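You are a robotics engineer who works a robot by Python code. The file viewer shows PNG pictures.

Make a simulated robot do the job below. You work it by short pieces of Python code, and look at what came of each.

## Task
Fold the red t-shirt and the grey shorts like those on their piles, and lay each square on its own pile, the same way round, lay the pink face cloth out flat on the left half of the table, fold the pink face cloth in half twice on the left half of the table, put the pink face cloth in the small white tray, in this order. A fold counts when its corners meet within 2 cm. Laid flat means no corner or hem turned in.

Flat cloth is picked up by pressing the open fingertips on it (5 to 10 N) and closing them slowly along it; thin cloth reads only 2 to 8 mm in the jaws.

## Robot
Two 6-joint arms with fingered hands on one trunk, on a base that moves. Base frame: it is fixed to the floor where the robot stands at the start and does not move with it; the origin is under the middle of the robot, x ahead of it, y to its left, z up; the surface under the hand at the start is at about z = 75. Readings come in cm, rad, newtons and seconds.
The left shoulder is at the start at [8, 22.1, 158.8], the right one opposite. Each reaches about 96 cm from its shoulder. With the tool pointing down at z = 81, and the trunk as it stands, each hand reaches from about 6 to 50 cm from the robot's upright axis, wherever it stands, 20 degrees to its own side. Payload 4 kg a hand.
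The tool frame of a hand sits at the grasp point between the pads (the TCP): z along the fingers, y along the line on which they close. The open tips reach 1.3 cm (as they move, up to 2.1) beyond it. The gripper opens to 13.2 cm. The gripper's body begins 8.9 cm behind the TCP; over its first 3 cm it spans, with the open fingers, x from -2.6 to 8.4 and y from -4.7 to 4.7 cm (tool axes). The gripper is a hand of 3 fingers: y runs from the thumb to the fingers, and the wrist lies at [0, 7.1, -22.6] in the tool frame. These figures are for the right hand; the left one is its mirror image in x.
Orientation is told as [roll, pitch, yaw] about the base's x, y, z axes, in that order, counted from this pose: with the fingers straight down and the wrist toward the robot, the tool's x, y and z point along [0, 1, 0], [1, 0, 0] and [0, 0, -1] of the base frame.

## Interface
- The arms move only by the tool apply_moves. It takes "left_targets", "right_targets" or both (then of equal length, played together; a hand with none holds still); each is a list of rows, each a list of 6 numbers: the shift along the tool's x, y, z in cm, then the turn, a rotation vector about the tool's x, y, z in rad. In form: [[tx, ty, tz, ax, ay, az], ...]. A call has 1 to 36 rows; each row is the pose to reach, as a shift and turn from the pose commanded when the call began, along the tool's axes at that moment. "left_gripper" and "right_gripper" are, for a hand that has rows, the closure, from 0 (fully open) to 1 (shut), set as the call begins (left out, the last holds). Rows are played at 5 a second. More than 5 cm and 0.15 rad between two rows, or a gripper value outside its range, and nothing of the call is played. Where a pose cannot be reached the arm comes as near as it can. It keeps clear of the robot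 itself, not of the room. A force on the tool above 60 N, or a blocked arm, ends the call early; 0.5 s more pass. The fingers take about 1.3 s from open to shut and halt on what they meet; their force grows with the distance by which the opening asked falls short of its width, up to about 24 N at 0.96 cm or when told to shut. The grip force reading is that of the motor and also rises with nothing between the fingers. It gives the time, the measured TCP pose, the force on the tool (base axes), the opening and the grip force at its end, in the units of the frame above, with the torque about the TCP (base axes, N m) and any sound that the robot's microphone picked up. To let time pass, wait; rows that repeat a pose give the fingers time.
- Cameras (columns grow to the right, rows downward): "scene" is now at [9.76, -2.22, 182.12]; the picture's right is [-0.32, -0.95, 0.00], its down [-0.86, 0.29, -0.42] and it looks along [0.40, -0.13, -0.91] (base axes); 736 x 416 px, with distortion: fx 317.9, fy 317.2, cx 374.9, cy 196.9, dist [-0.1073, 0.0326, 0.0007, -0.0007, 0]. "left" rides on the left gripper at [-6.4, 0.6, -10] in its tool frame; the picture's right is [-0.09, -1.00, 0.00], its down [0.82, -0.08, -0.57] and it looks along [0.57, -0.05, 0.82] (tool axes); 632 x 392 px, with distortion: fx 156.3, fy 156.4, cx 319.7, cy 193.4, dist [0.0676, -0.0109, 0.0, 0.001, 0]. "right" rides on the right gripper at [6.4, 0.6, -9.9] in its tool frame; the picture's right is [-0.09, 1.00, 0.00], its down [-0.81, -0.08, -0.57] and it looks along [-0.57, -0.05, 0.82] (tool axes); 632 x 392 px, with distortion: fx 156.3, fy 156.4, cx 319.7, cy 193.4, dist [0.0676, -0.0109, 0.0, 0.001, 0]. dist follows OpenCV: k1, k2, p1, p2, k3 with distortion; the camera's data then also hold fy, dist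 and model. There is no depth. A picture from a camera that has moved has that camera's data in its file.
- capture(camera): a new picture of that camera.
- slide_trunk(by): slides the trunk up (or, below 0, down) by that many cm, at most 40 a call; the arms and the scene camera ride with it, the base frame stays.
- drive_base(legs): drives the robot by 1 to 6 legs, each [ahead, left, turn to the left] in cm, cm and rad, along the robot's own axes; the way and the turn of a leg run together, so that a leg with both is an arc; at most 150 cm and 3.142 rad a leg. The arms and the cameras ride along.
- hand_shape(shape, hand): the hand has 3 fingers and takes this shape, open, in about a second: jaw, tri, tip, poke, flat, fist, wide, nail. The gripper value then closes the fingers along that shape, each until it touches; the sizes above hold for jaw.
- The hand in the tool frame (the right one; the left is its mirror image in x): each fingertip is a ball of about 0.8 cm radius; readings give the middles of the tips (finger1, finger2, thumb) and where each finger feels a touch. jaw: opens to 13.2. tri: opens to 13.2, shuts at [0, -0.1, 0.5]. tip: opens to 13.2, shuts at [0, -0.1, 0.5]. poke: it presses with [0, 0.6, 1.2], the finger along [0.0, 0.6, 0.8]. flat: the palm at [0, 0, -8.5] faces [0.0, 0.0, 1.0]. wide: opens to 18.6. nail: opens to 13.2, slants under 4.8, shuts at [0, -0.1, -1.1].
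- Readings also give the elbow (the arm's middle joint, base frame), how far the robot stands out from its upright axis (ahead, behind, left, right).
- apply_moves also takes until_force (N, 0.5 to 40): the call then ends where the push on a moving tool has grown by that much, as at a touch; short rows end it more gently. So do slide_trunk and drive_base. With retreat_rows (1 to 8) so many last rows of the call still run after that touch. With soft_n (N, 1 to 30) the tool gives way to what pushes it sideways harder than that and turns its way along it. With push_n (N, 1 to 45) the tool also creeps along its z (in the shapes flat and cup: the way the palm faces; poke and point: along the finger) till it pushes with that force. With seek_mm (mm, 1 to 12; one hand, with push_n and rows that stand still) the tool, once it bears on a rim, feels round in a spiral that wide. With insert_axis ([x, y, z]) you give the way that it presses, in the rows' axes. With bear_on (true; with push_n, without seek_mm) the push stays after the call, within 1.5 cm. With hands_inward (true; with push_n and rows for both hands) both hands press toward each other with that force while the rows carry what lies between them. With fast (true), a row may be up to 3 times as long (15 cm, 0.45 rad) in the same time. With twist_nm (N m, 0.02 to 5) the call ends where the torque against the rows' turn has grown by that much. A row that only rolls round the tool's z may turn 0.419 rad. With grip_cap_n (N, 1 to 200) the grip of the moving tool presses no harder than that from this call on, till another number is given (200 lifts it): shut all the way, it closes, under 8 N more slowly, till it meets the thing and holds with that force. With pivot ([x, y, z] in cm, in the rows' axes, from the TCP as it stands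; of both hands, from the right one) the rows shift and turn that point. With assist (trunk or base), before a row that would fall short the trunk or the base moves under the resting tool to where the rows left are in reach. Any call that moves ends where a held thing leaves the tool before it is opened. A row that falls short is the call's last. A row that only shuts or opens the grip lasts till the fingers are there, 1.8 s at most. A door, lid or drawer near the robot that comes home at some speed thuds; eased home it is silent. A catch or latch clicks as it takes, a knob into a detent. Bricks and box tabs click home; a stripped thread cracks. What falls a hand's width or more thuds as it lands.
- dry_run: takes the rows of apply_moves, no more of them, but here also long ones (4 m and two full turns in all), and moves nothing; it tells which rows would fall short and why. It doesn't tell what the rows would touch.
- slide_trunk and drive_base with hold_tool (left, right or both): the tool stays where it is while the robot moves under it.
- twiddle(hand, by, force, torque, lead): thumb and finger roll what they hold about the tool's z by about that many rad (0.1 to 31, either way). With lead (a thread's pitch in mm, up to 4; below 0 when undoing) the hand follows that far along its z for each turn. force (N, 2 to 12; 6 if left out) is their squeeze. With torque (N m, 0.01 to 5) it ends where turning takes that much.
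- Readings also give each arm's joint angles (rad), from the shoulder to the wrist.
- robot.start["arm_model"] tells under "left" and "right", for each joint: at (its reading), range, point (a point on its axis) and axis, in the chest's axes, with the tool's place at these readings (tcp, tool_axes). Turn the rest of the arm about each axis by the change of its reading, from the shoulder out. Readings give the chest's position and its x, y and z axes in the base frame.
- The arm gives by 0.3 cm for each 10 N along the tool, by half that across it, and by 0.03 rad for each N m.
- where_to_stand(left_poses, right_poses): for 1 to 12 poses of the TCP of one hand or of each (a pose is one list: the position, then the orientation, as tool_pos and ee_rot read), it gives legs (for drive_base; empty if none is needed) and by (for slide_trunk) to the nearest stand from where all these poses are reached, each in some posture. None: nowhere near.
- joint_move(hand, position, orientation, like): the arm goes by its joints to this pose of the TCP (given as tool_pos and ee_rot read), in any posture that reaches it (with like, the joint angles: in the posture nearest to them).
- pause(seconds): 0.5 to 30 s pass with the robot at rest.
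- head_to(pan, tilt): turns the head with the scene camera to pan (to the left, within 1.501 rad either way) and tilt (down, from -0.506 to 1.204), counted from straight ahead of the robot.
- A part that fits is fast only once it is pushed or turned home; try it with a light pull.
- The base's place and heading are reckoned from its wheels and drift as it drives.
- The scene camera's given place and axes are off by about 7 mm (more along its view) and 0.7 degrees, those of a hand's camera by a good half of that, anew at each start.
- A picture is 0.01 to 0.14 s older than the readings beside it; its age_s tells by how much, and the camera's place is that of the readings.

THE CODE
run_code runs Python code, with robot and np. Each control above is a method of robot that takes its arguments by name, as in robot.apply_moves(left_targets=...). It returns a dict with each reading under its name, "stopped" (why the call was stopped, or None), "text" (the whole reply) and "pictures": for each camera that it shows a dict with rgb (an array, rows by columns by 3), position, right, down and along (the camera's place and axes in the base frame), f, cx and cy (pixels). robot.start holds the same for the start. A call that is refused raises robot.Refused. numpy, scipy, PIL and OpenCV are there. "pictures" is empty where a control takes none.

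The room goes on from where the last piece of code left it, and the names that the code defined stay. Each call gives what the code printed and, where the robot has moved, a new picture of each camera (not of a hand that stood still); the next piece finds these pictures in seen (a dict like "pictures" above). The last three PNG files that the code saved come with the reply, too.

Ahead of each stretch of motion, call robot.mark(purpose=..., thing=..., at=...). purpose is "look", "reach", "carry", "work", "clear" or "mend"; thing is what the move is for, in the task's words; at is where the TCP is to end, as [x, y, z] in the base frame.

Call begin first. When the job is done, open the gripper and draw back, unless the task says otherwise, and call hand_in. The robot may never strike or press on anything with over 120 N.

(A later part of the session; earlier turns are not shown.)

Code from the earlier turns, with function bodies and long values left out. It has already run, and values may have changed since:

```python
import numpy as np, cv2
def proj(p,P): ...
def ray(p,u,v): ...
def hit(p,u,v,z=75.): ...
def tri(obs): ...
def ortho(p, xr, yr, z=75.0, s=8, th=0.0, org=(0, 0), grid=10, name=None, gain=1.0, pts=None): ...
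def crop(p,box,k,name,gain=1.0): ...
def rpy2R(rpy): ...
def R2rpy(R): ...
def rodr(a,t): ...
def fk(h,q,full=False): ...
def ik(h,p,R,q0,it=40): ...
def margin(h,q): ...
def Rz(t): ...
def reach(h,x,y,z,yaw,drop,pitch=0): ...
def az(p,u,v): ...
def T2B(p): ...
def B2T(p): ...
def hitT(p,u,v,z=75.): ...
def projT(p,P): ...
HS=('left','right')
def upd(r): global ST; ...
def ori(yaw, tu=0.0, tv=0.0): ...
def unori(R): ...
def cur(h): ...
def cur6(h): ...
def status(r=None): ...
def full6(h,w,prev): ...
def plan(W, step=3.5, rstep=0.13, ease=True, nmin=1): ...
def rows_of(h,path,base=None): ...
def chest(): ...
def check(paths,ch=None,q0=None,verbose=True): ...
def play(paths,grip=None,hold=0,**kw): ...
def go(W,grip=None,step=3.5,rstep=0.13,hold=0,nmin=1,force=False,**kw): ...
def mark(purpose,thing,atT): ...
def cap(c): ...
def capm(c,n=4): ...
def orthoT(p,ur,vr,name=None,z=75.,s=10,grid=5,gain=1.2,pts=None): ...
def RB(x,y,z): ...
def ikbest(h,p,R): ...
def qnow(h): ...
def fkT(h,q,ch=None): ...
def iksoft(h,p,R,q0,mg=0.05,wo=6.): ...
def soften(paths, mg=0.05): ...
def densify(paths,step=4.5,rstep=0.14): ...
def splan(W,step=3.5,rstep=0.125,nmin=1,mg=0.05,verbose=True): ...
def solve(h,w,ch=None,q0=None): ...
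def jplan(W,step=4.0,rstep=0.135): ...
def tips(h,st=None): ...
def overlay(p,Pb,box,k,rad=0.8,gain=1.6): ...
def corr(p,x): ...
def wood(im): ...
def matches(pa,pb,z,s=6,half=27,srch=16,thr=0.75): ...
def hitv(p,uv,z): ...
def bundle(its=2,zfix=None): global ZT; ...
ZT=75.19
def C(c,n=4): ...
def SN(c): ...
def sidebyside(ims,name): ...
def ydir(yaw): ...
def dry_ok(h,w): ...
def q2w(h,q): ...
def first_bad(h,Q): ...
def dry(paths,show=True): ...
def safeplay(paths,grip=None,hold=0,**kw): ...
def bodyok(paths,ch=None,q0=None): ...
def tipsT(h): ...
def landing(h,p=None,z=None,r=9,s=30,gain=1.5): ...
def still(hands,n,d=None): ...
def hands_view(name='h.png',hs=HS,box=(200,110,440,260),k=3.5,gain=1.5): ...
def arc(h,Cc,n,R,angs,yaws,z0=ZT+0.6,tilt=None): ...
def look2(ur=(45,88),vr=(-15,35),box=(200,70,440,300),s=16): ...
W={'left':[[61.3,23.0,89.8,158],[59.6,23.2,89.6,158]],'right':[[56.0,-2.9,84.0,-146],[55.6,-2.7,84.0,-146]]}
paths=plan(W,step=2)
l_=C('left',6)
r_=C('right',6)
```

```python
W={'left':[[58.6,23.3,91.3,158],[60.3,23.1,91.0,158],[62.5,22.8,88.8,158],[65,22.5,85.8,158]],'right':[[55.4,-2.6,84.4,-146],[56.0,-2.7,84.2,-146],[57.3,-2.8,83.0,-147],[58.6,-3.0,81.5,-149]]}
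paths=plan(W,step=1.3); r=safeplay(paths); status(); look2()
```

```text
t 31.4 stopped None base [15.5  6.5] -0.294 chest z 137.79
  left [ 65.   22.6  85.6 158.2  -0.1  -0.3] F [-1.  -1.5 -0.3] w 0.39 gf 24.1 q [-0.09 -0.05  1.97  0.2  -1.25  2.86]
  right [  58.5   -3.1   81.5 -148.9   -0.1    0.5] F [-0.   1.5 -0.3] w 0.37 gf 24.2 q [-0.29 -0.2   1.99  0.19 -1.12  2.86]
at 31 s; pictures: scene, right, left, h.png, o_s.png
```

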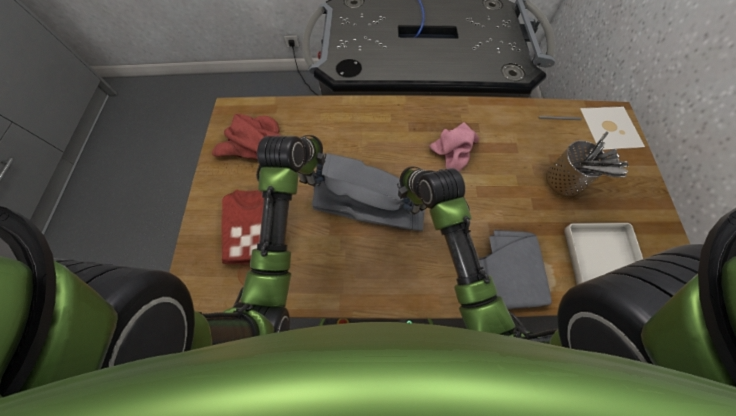

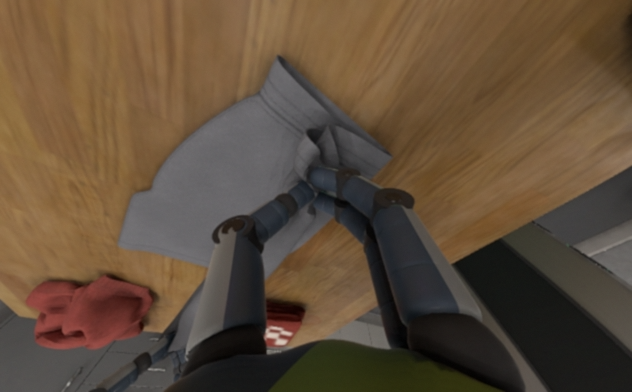

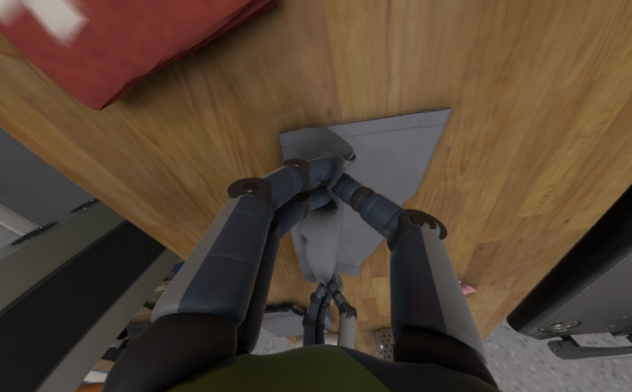

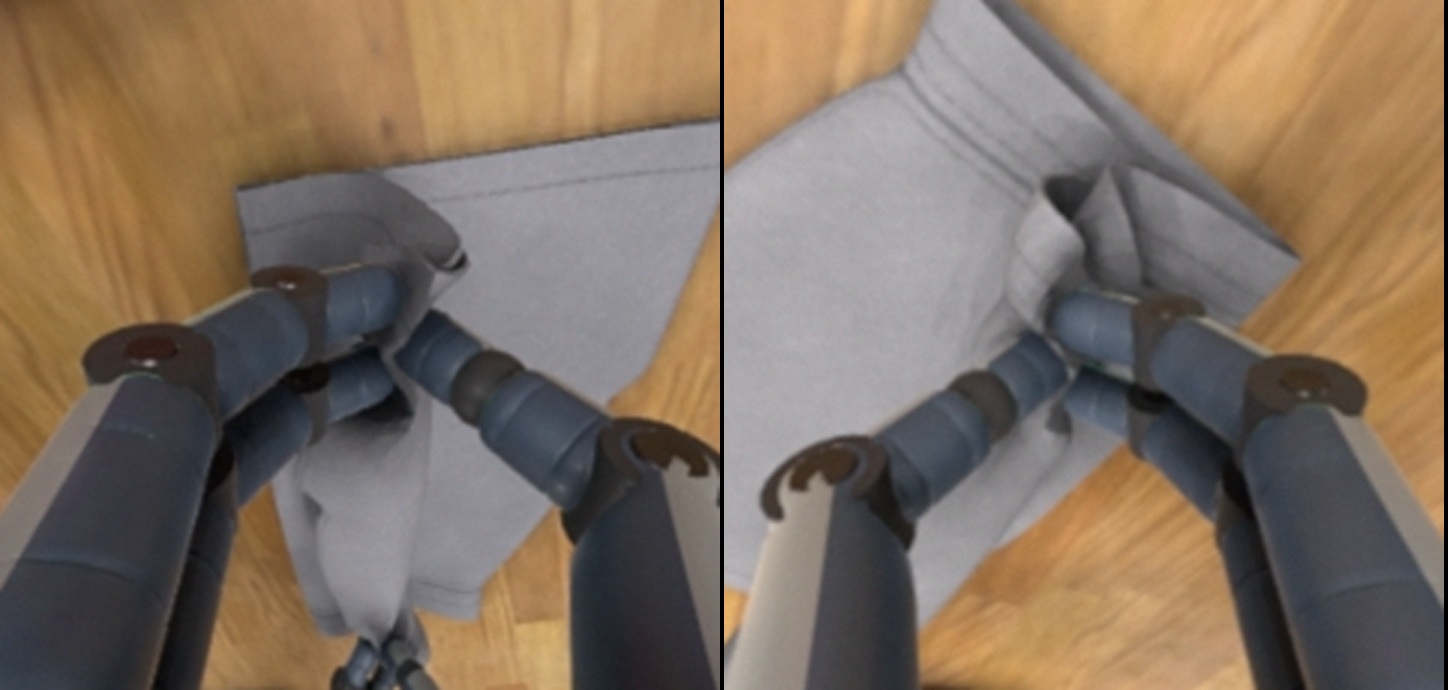

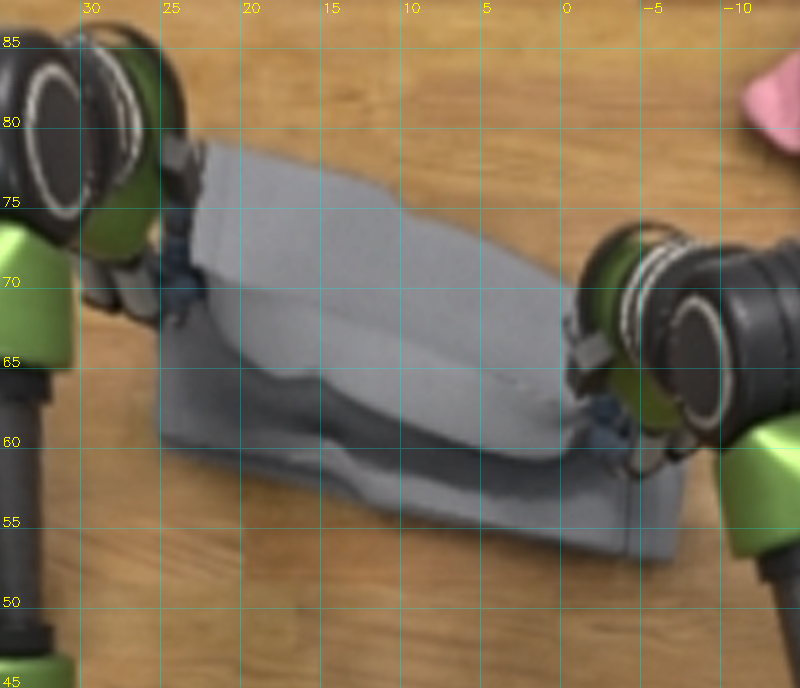

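```python
W={'left':[[68.6,22.0,81.8,158],[72.0,21.6,77.9,158]],'right':[[60.0,-3.2,79.6,-151],[61.4,-3.4,77.7,-153]]}
paths=plan(W,step=2); r=safeplay(paths); status(); hands_view('h0.png',box=(200,70,440,300),k=3)
mark('clear','grey shorts',[76,21,80])
r=upd(robot.apply_moves(**still(HS,3),left_gripper=0.82,right_gripper=0.82)); status(); look2()
```

```text
t 33.3 stopped None base [15.5  6.5] -0.294 chest z 137.86
  left [ 71.8  21.4  77.9 157.9   0.1   0.2] F [-1.2 -1.7  0. ] w 0.39 gf 24.2 q [-0.11  0.11  1.56  0.21 -1.    2.82]
  right [  61.3   -3.3   77.6 -152.9    0.5   -0.1] F [ 1.4  2.  -0.1] w 0.38 gf 24.4 q [-0.28 -0.14  1.83  0.15 -1.    2.91]
t 34.7 stopped None base [15.5  6.5] -0.294 chest z 137.86
  left [ 71.9  21.6  78.  157.9   0.    0.2] F [1.1 0.5 0.2] w 2.49 gf 0.1 q [-0.1   0.11  1.56  0.21 -1.    2.81]
  right [  61.4   -3.3   77.8 -152.9    0.5   -0.1] F [ 0.1 -0.2 -0.1] w 2.54 gf 0.0 q [-0.28 -0.14  1.82  0.15 -1.    2.91]
at 35 s; pictures: scene, right, left, h0.png, h.png, o_s.png
```

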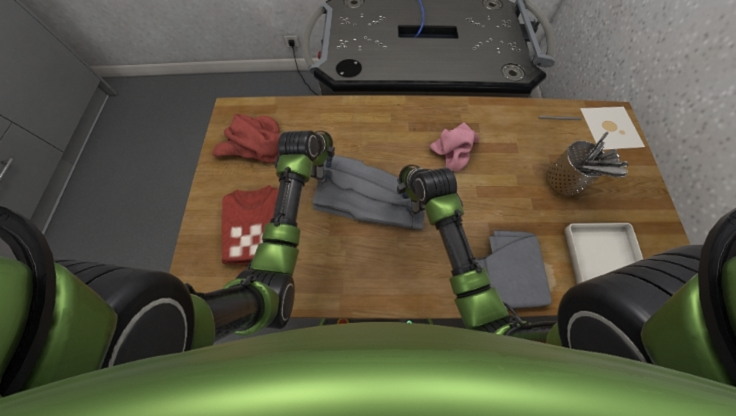

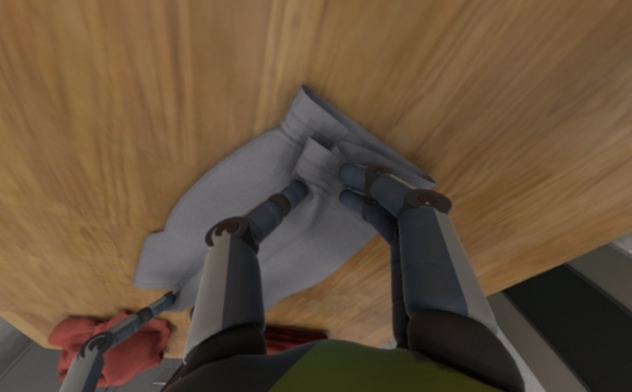

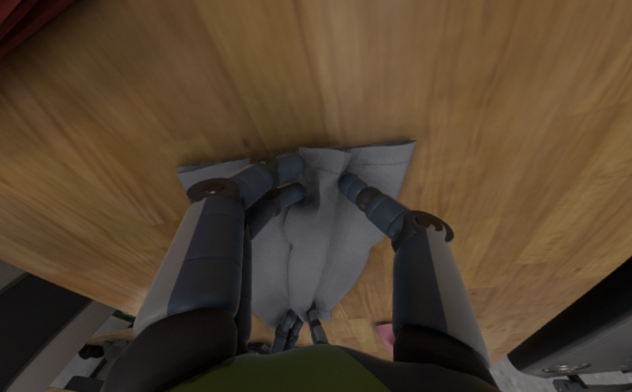

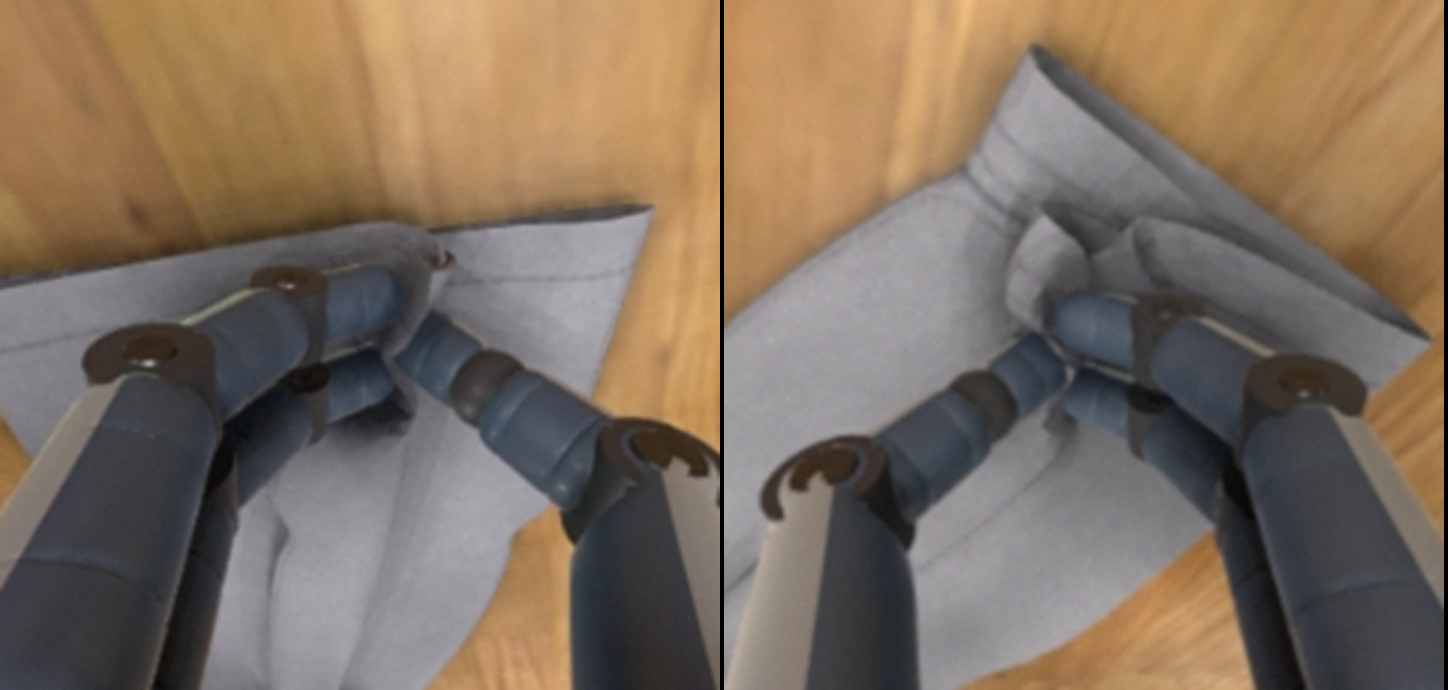

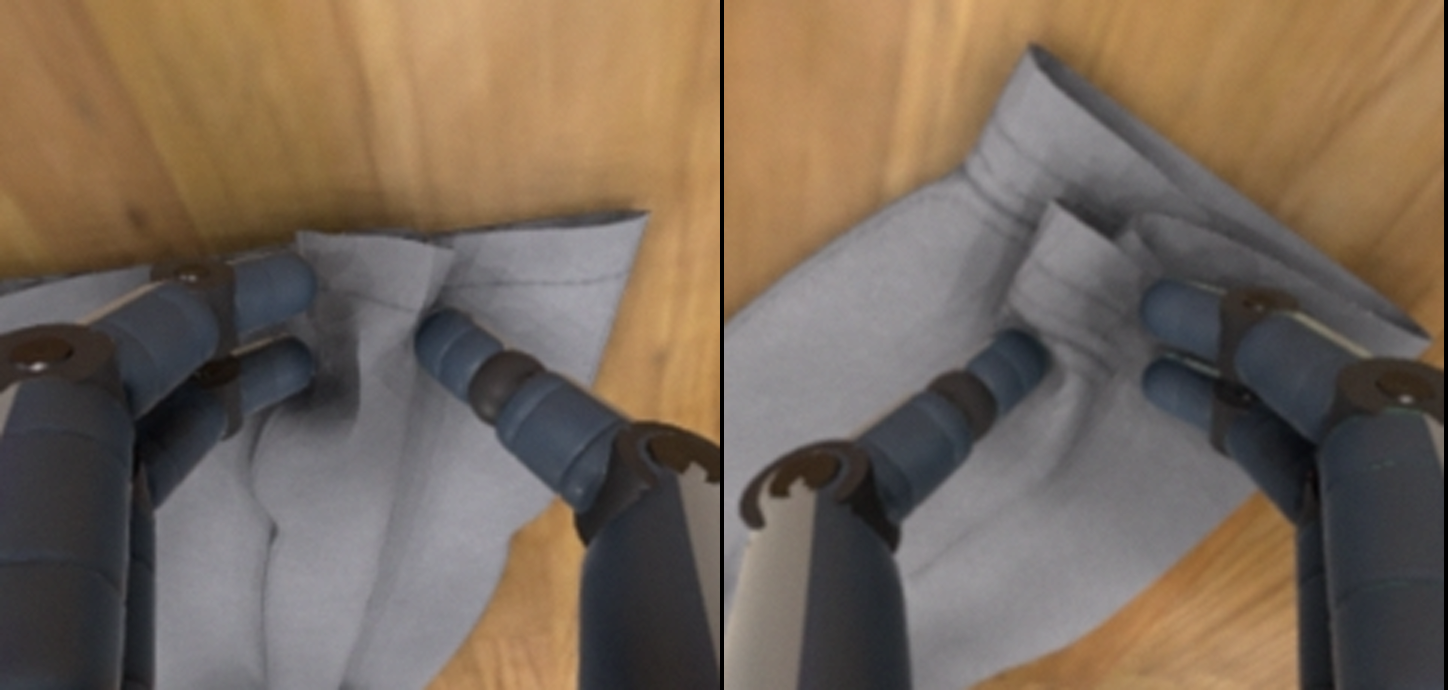

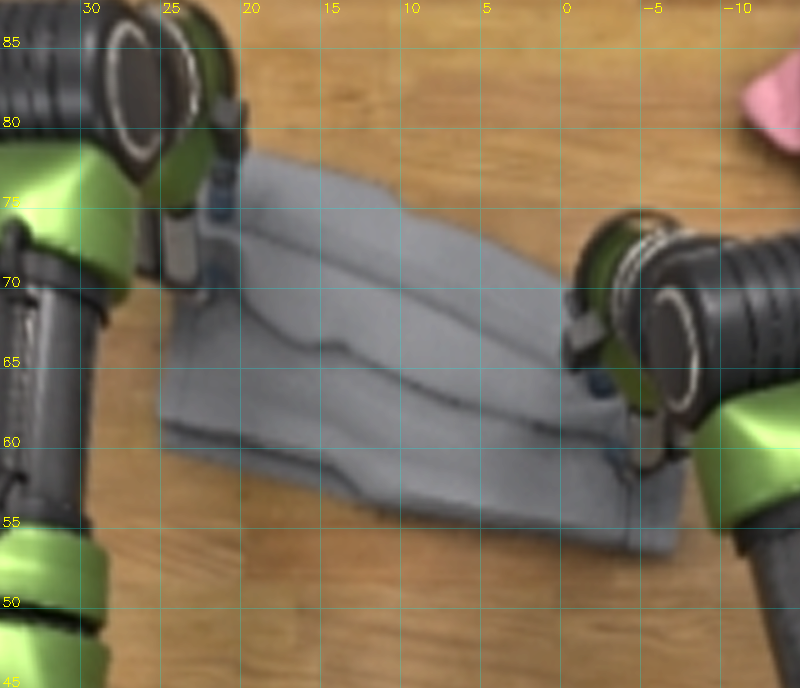

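```python
mark('work','grey shorts',[80,19,78])
W={'left':[[72.3,21.5,77.35,158],[75.5,20.6,77.4,158]],'right':[[61.6,-3.3,77.3,-153],[64.2,-3.9,77.35,-155]]}
paths=plan(W,step=1.0); r=safeplay(paths); status(); look2()
```

```text
t 36.5 stopped None base [15.5  6.5] -0.294 chest z 137.86
  left [ 75.7  20.7  77.4 157.9   0.    0.2] F [-0.1  0.3 -1.1] w 2.49 gf 0.0 q [-0.12  0.22  1.41  0.2  -0.96  2.82]
  right [  64.3   -4.    77.2 -155.    -0.5   -0.2] F [-0.9  0.3  3.2] w 2.45 gf 0.1 q [-0.25 -0.06  1.74  0.14 -1.    2.91]
at 37 s; pictures: scene, right, left, h.png, o_s.png
```

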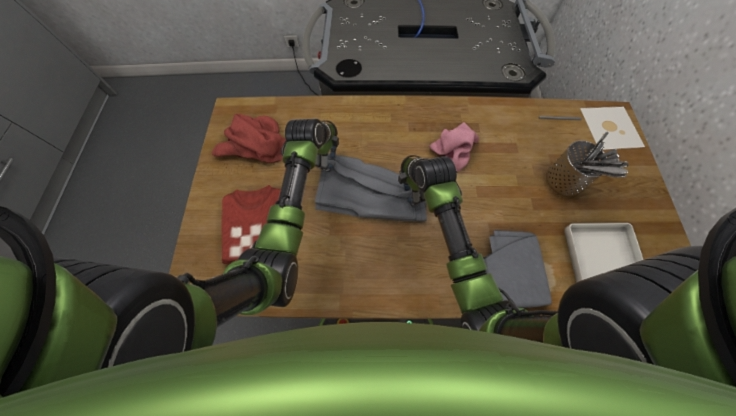

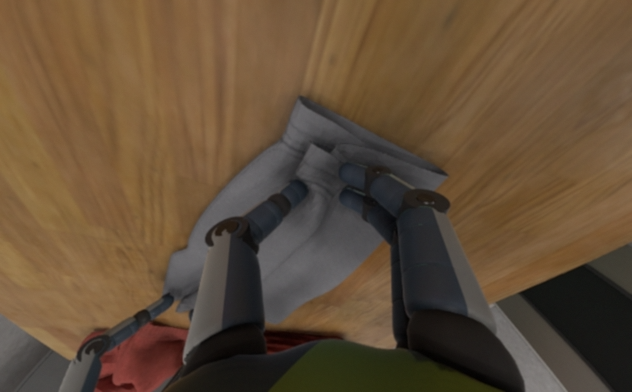

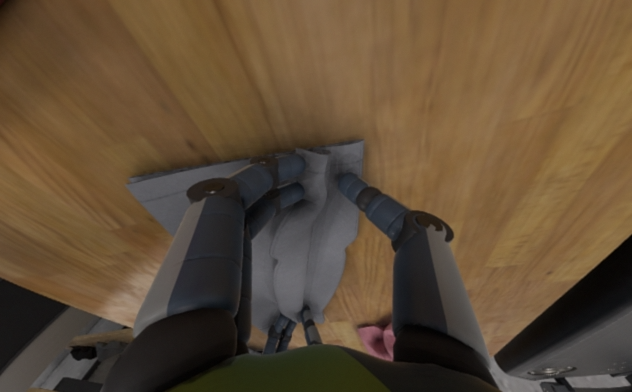

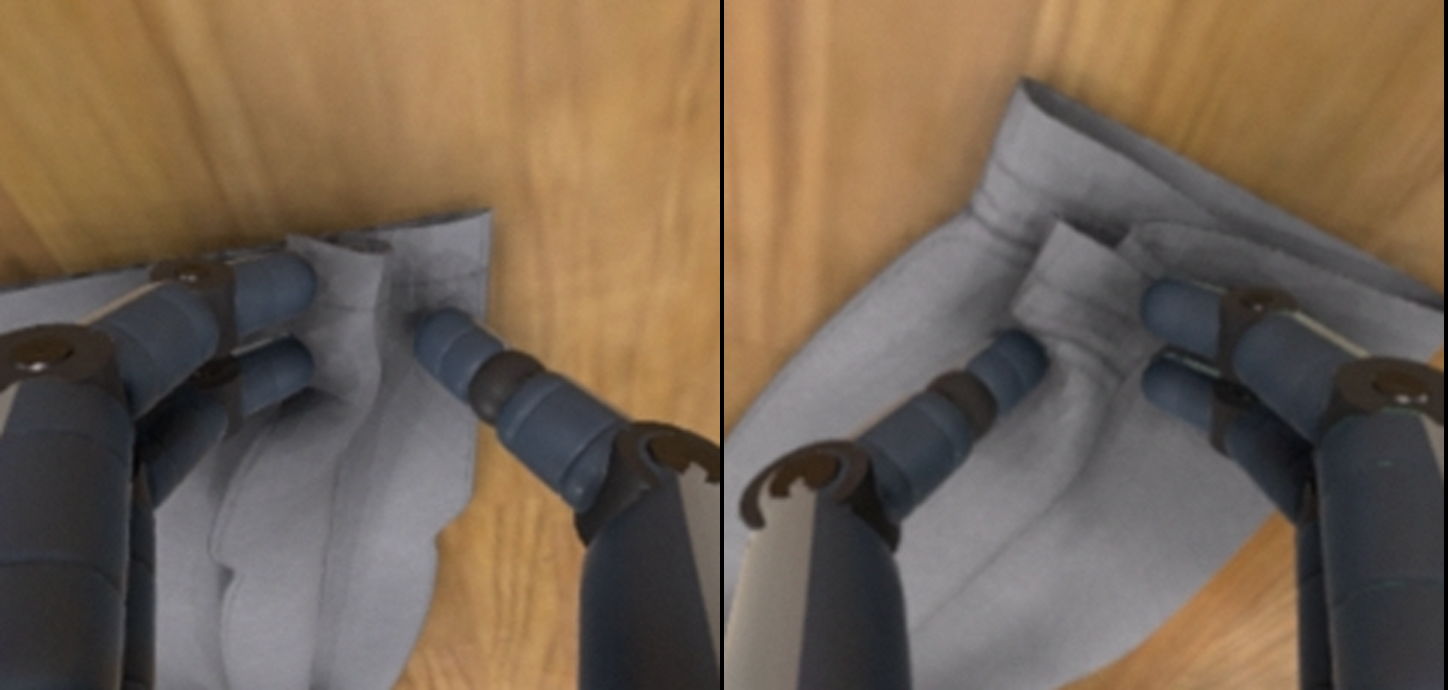

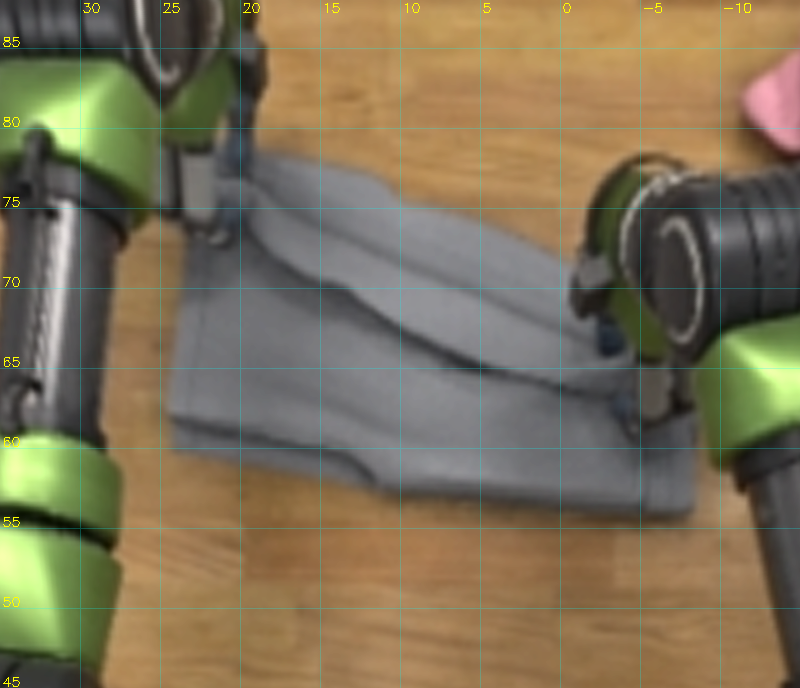

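```python
W={'left':[[76.2,20.5,77.4,158],[79.6,19.6,77.5,158]],'right':[[64.5,-4.0,77.75,-155],[67.2,-4.7,77.75,-156]]}
paths=plan(W,step=1.0); r=safeplay(paths); status(); look2()
```

```text
t 38.2 stopped None base [15.5  6.5] -0.294 chest z 137.75
  left [ 79.4  19.4  77.4 158.1  -0.1  -0.2] F [-0.4  0.8  0.6] w 2.5 gf 0.0 q [-0.12  0.33  1.25  0.21 -0.91  2.82]
  right [  67.1   -4.6   77.9 -156.     0.5    0.2] F [-0.5 -0.2  0.8] w 2.43 gf 0.1 q [-0.21  0.    1.69  0.16 -1.    2.9 ]
at 38 s; pictures: scene, right, left, h.png, o_s.png
```

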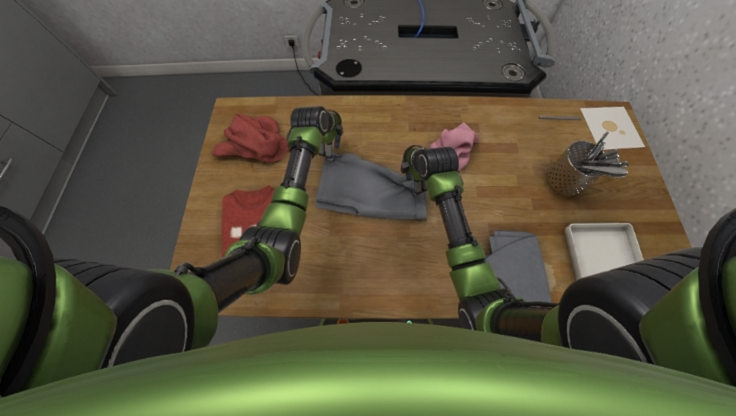

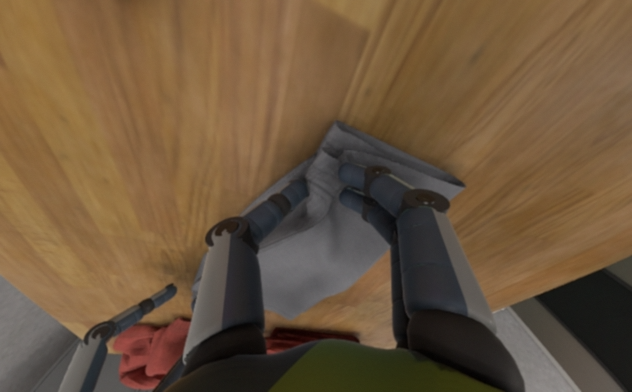

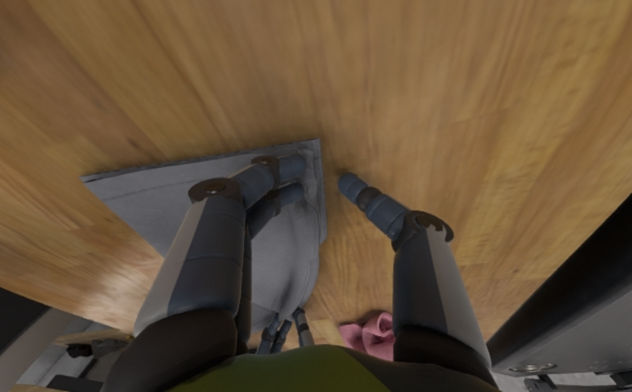

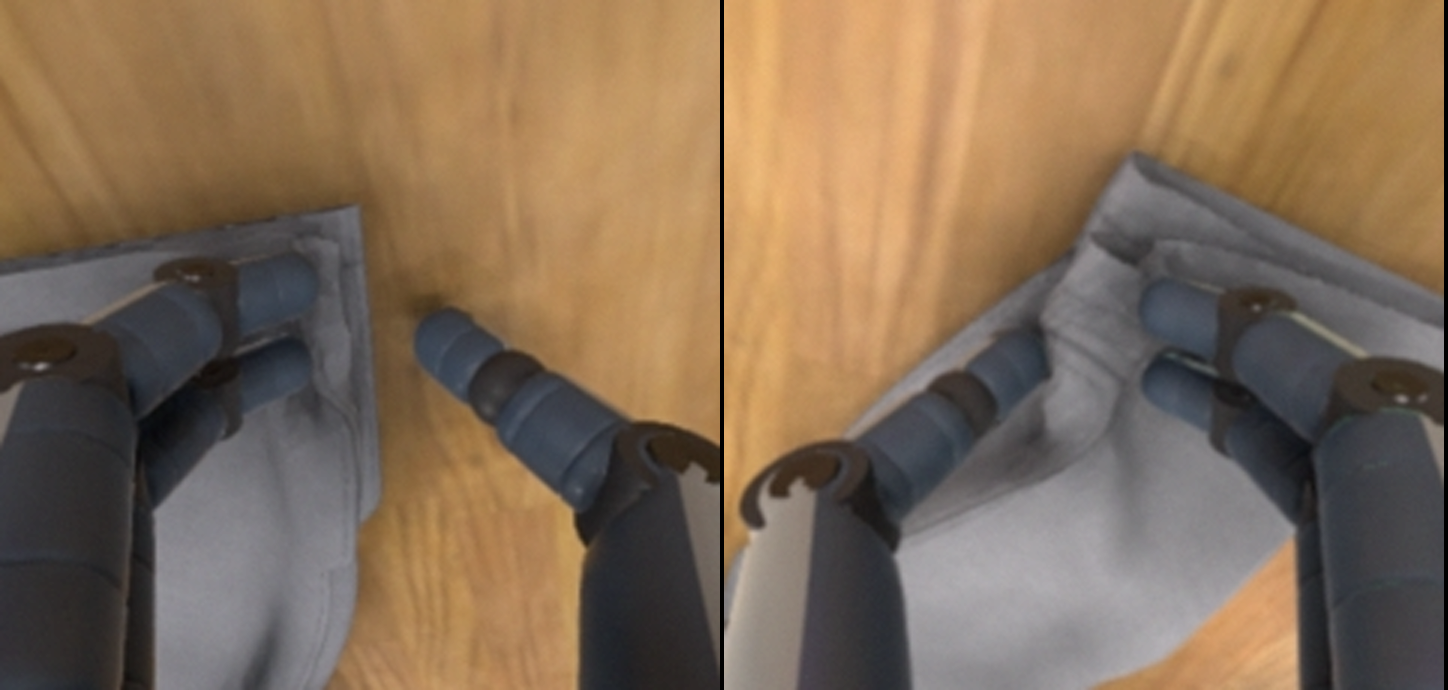

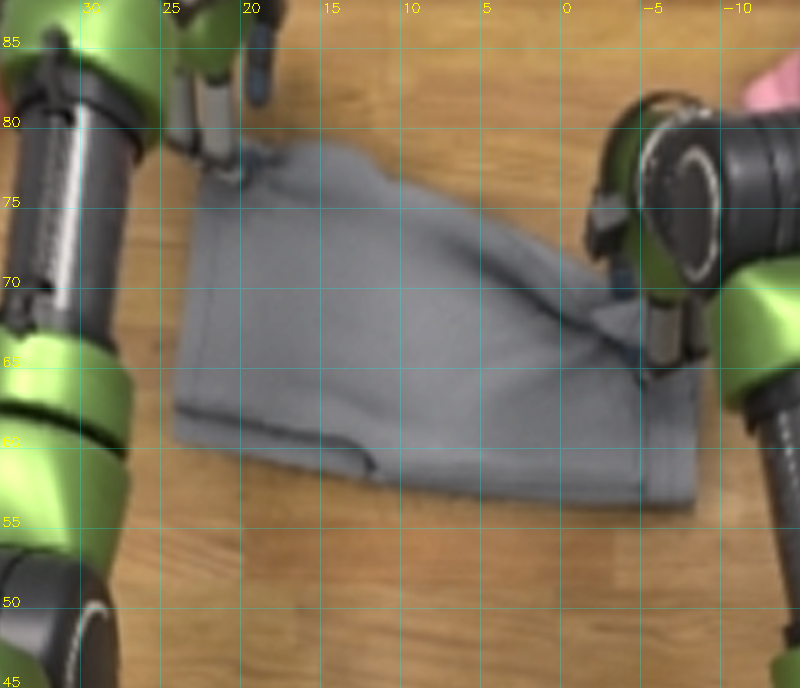

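```python
mark('clear','grey shorts',[78,22,85])
W={'left':[[81.0,19.1,77.7,158],[81.3,19.5,80,158],[78,24,85,158]],'right':[[68.0,-4.9,78.3,-156],[68.6,-5.1,80.5,-156],[67,-8,84,-154]]}
paths=plan(W,step=2.0); r=safeplay(paths); status(); look2()
```

```text
t 40.4 stopped None base [15.5  6.5] -0.294 chest z 137.75
  left [ 78.3  24.2  85.2 158.1  -0.1  -0.4] F [0.4 0.3 0.3] w 2.45 gf 0.1 q [-0.03  0.29  1.53  0.25 -1.16  2.77]
  right [  67.1   -8.    84.  -154.    -0.2   -0.2] F [-0.3 -0.6  0.7] w 2.42 gf 0.0 q [-0.12  0.01  1.86  0.22 -1.21  2.8 ]
at 40 s; pictures: scene, right, left, h.png, o_s.png
```

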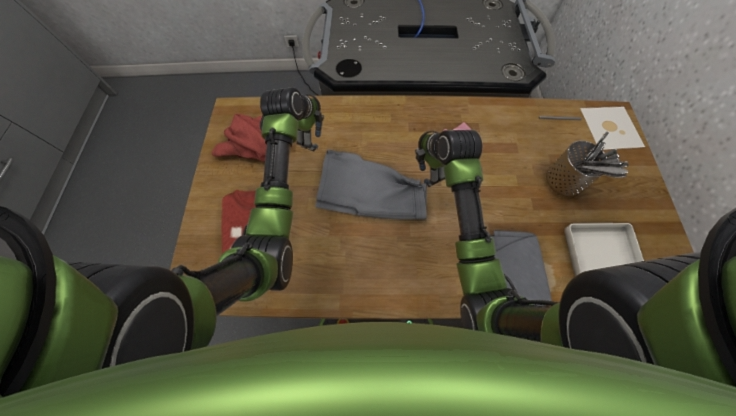

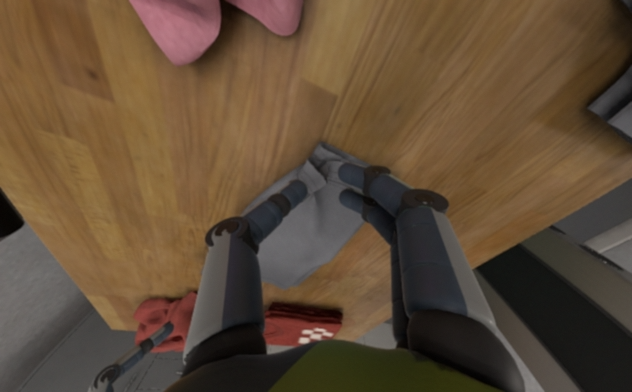

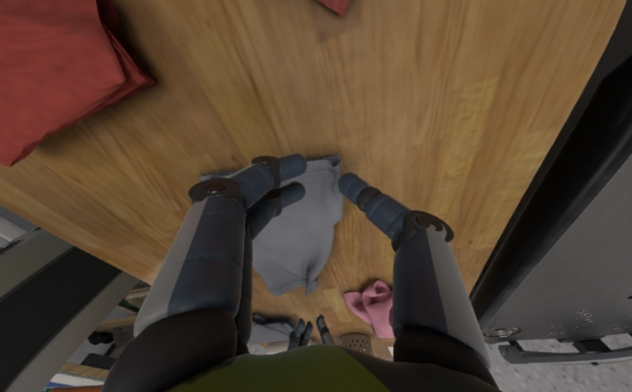

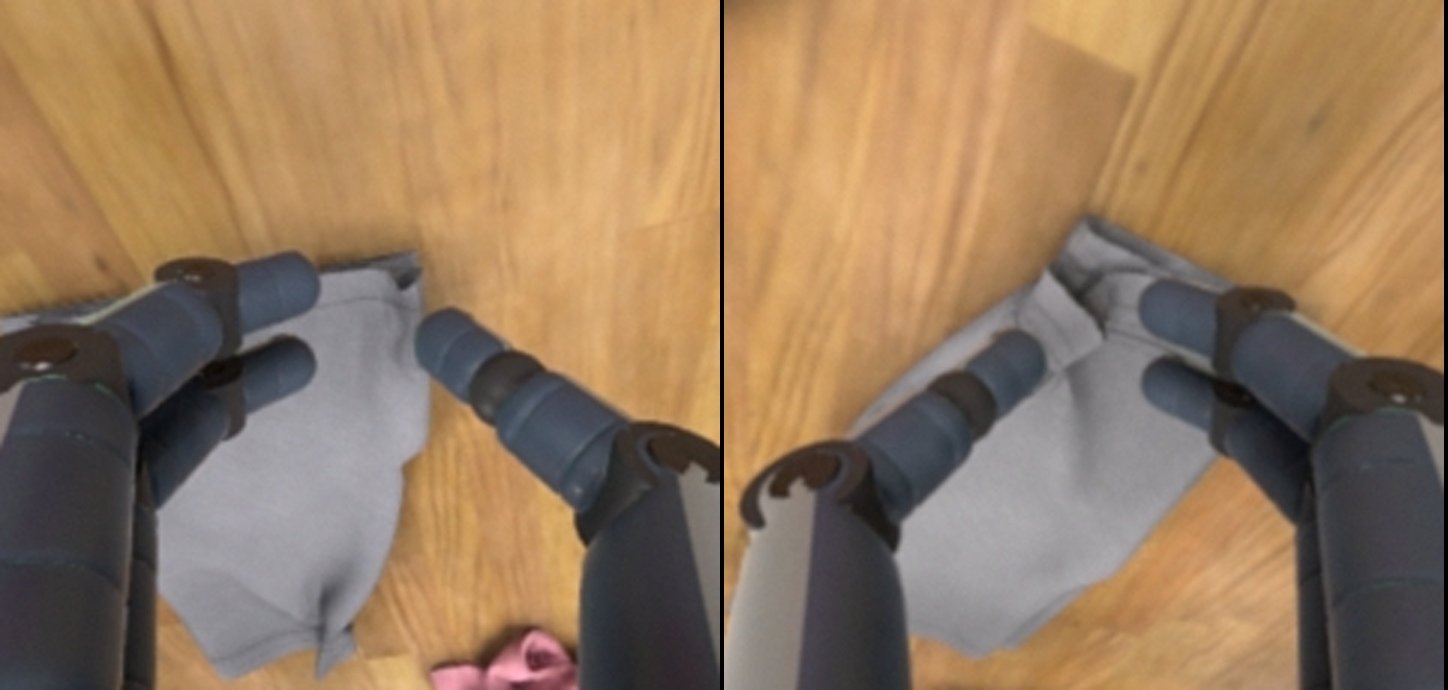

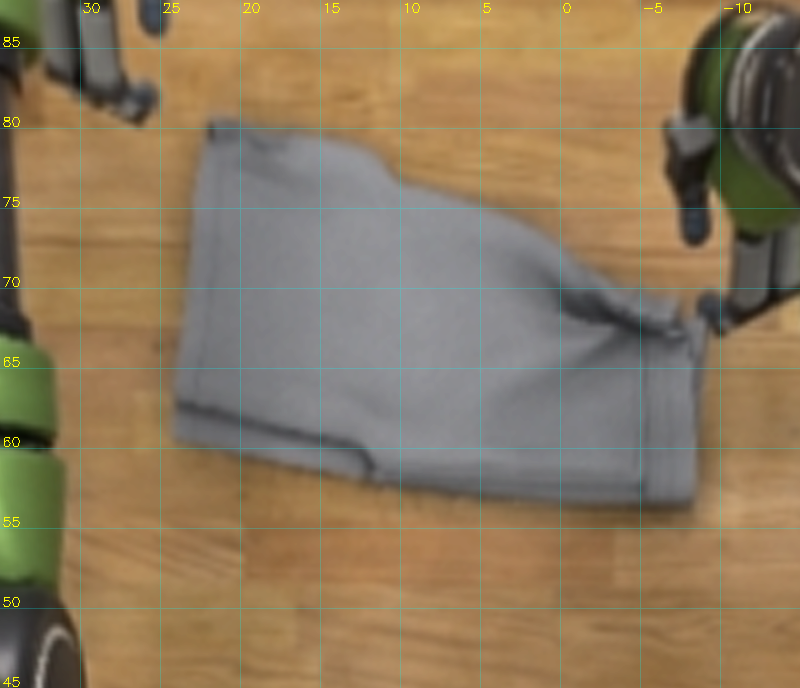

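```python
l_=C('left',8); r_=C('right',8); s_=C('scene',8)
sidebyside([crop(r_,(280,130,370,215),10,None,1.7),crop(l_,(290,135,360,205),12,None,1.9)],'c1.png')
sidebyside([crop(s_,(385,160,440,225),13,None,1.5),crop(l_,(265,255,335,305),12,None,1.9)],'c2.png')
```

```text
at 40 s; pictures: c1.png, c2.png
```

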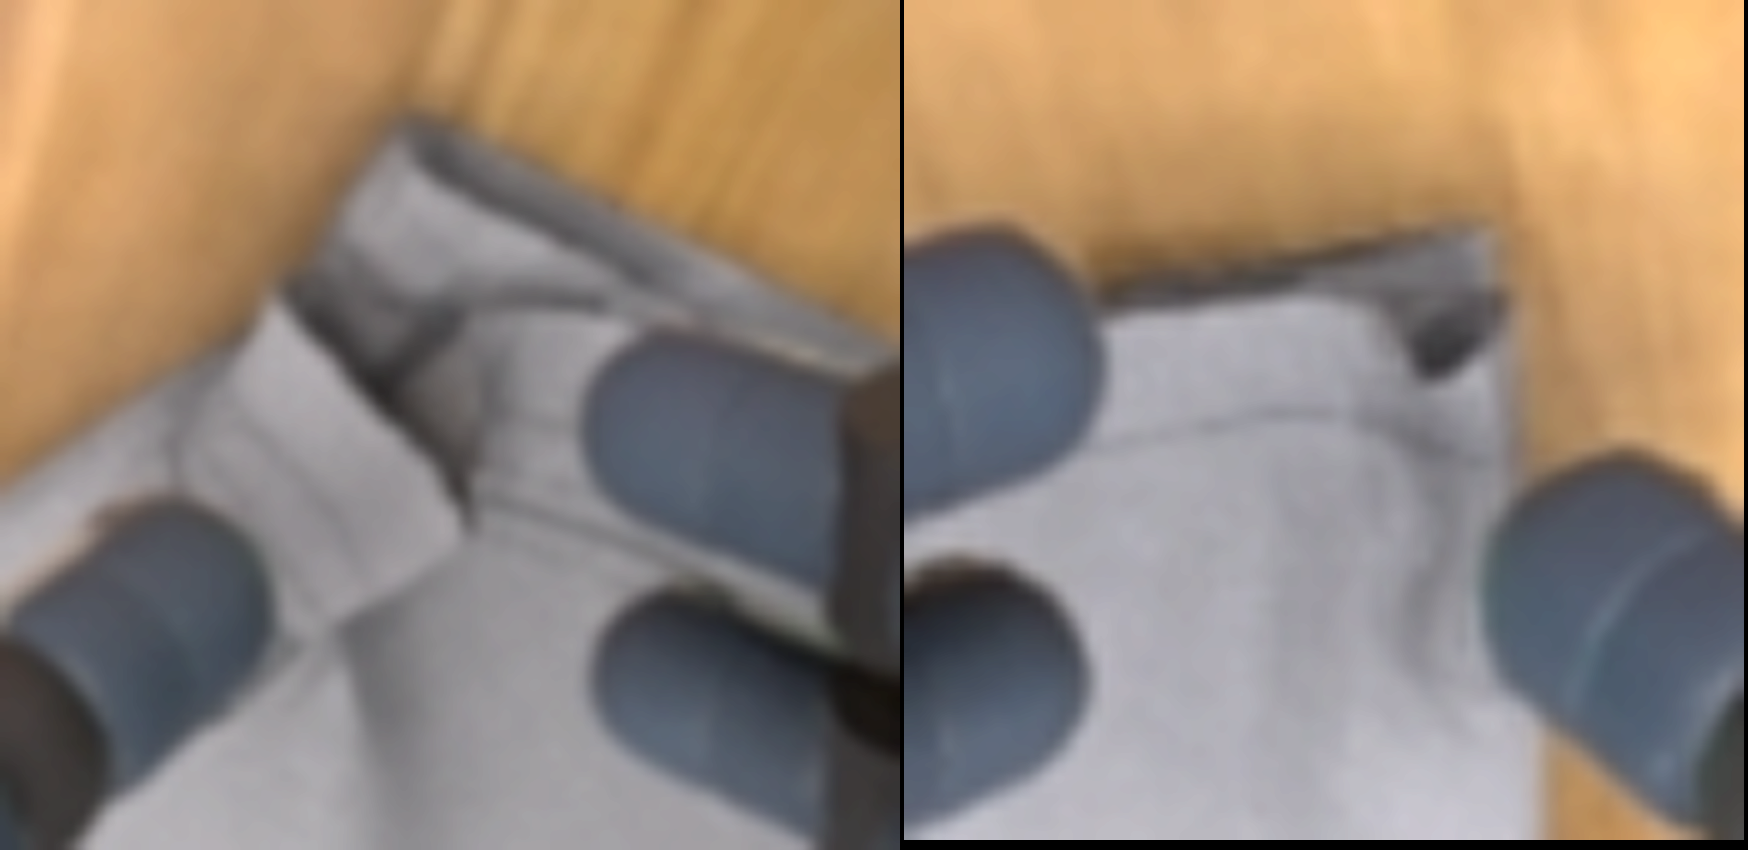

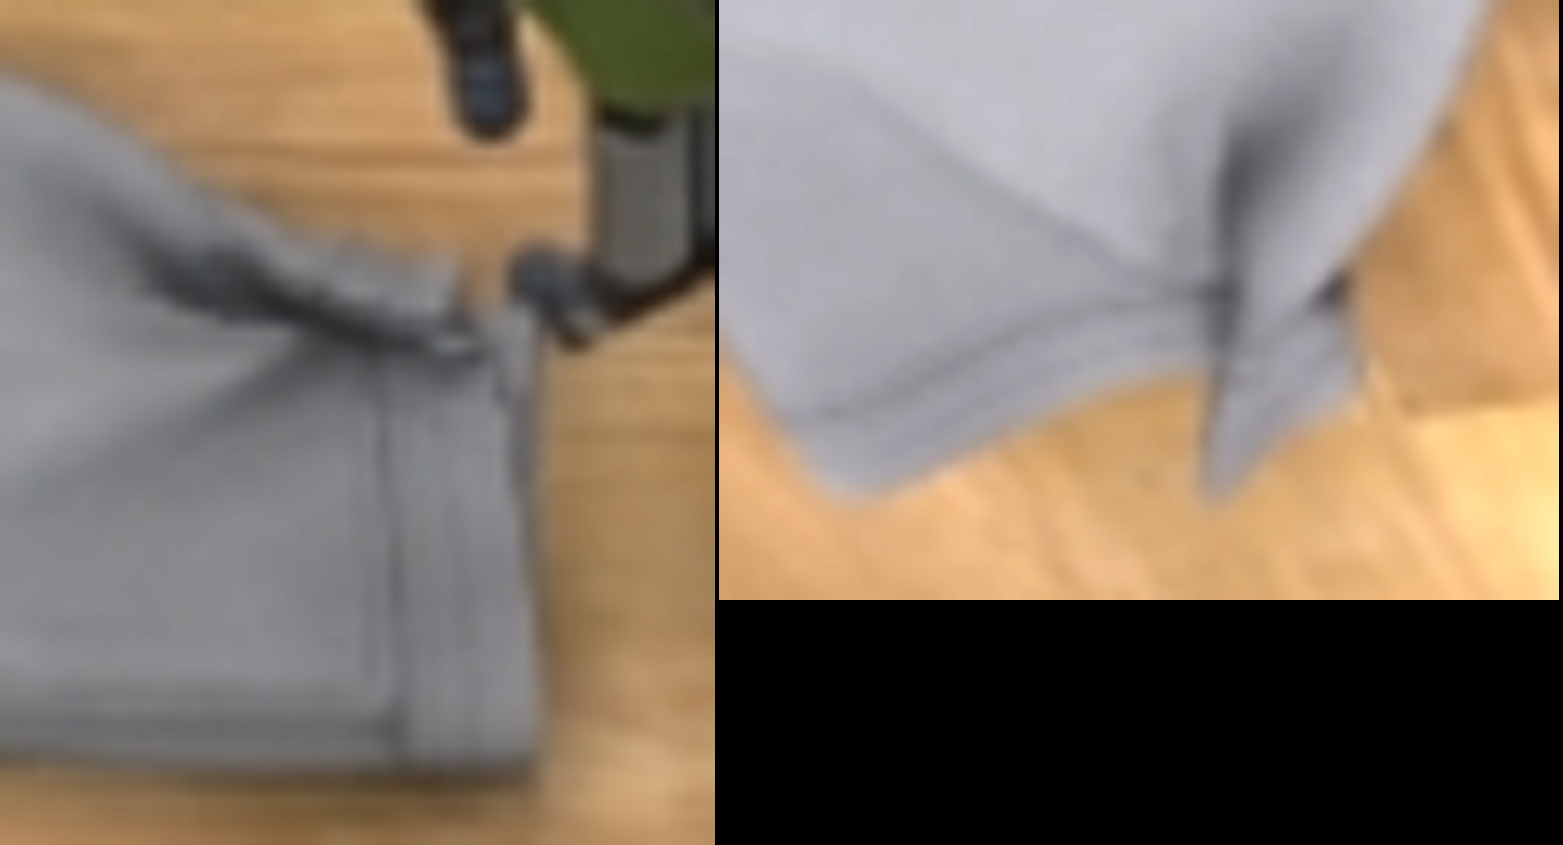

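```python
def triT(*obs):
    X,e=tri(obs); return B2T(X).round(1),np.round(e,2)
print('tip',triT((r_,326.5,182.5),(l_,305.6,296),(s_,385+450/13-.5,160+345/13-.5)))
print('tip rl',triT((r_,326.5,182.5),(l_,305.6,296)))
print('other',triT((r_,307,158.5),(s_,385+460/13-.5,160+262/13-.5)))
print('band base',triT((r_,312,193),(l_,265+(1250-720)/12,255+350/12)))
print('bottom corner',hitT(r_,321,141.5,75.6).round(1))
for z in(76,77,78): print(z,hitT(r_,307,158.5,z).round(1))
print(hitT(r_,465,185,75.5))
orthoT(r_,(52,76),(-14,8),'c1.png',s=40,grid=2,z=75.9,gain=1.6);
```

```text
tip (array([65.7, -6.4, 79.2]), array([0.28, 0.16, 0.35]))
tip rl (array([66. , -6.3, 79.3]), array([0.05, 0.05]))
other (array([68.7, -7.2, 76.9]), array([0.04, 0.04]))
band base (array([67.2, -3.9, 78.3]), array([0.33, 0.33]))
bottom corner [67.8 -9.2 75.6]
76 [68.7 -6.8 76. ]
77 [68.7 -7.2 77. ]
78 [68.8 -7.6 78. ]
[ 47.50748575 -10.52447717  75.5       ]
at 40 s; pictures: c1.png
```

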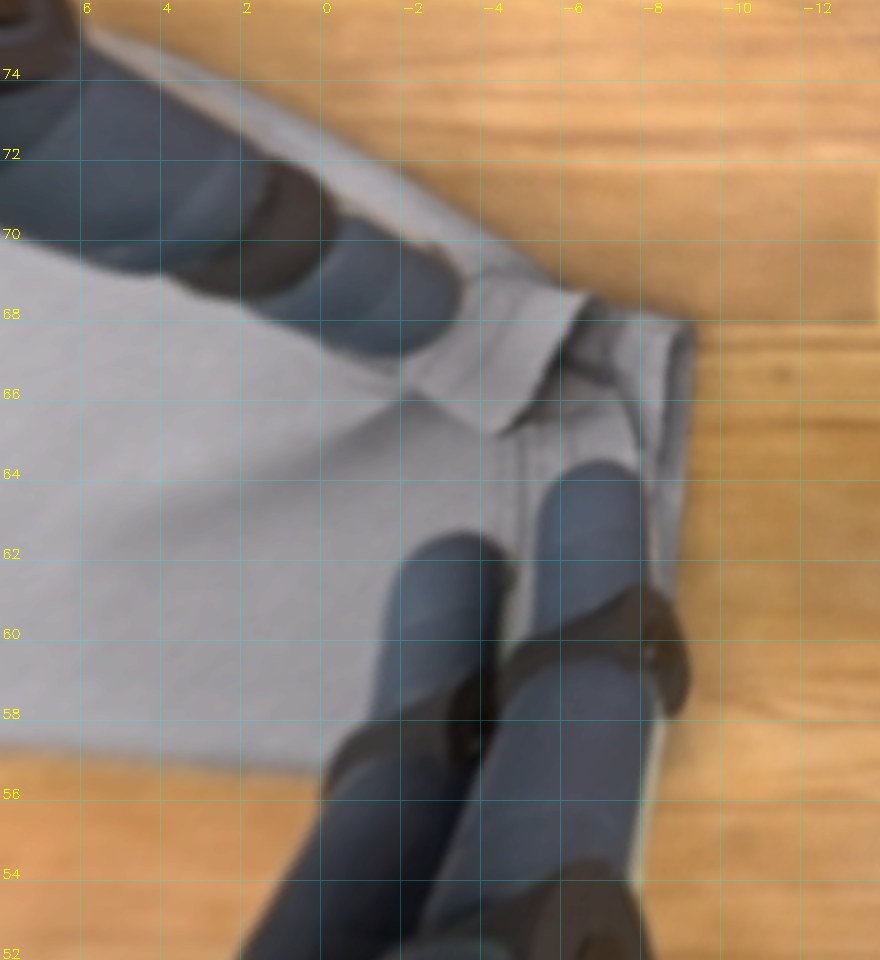

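```python
for z in(75.8,76.5,77.2): print(z,'corner',hitT(l_,339.3,159.6,z).round(1),'ridge',hitT(l_,334.2,166.5,z).round(1),'edge',hitT(l_,326,160,z).round(1),'ridge end',hitT(l_,333,190,z).round(1))
print('bottom',hitT(l_,339.3,154,75.3).round(1))
sidebyside([orthoT(l_,(72,84),(10,26),None,s=40,grid=2,z=76.2,gain=2),orthoT(s_,(72,84),(10,26),None,s=40,grid=2,z=76.2,gain=1.6)],'c1.png')
```

```text
75.8 corner [80.1 21.6 75.8] ridge [79.2 20.8 75.8] edge [78.4 22.  75.8] ridge end [78.2 17.2 75.8]
76.5 corner [80.1 21.9 76.5] ridge [79.2 21.2 76.5] edge [78.4 22.3 76.5] ridge end [78.2 17.6 76.5]
77.2 corner [80.1 22.2 77.2] ridge [79.3 21.5 77.2] edge [78.5 22.6 77.2] ridge end [78.3 18.1 77.2]
bottom [80.2 22.1 75.3]
at 40 s; pictures: c1.png
```

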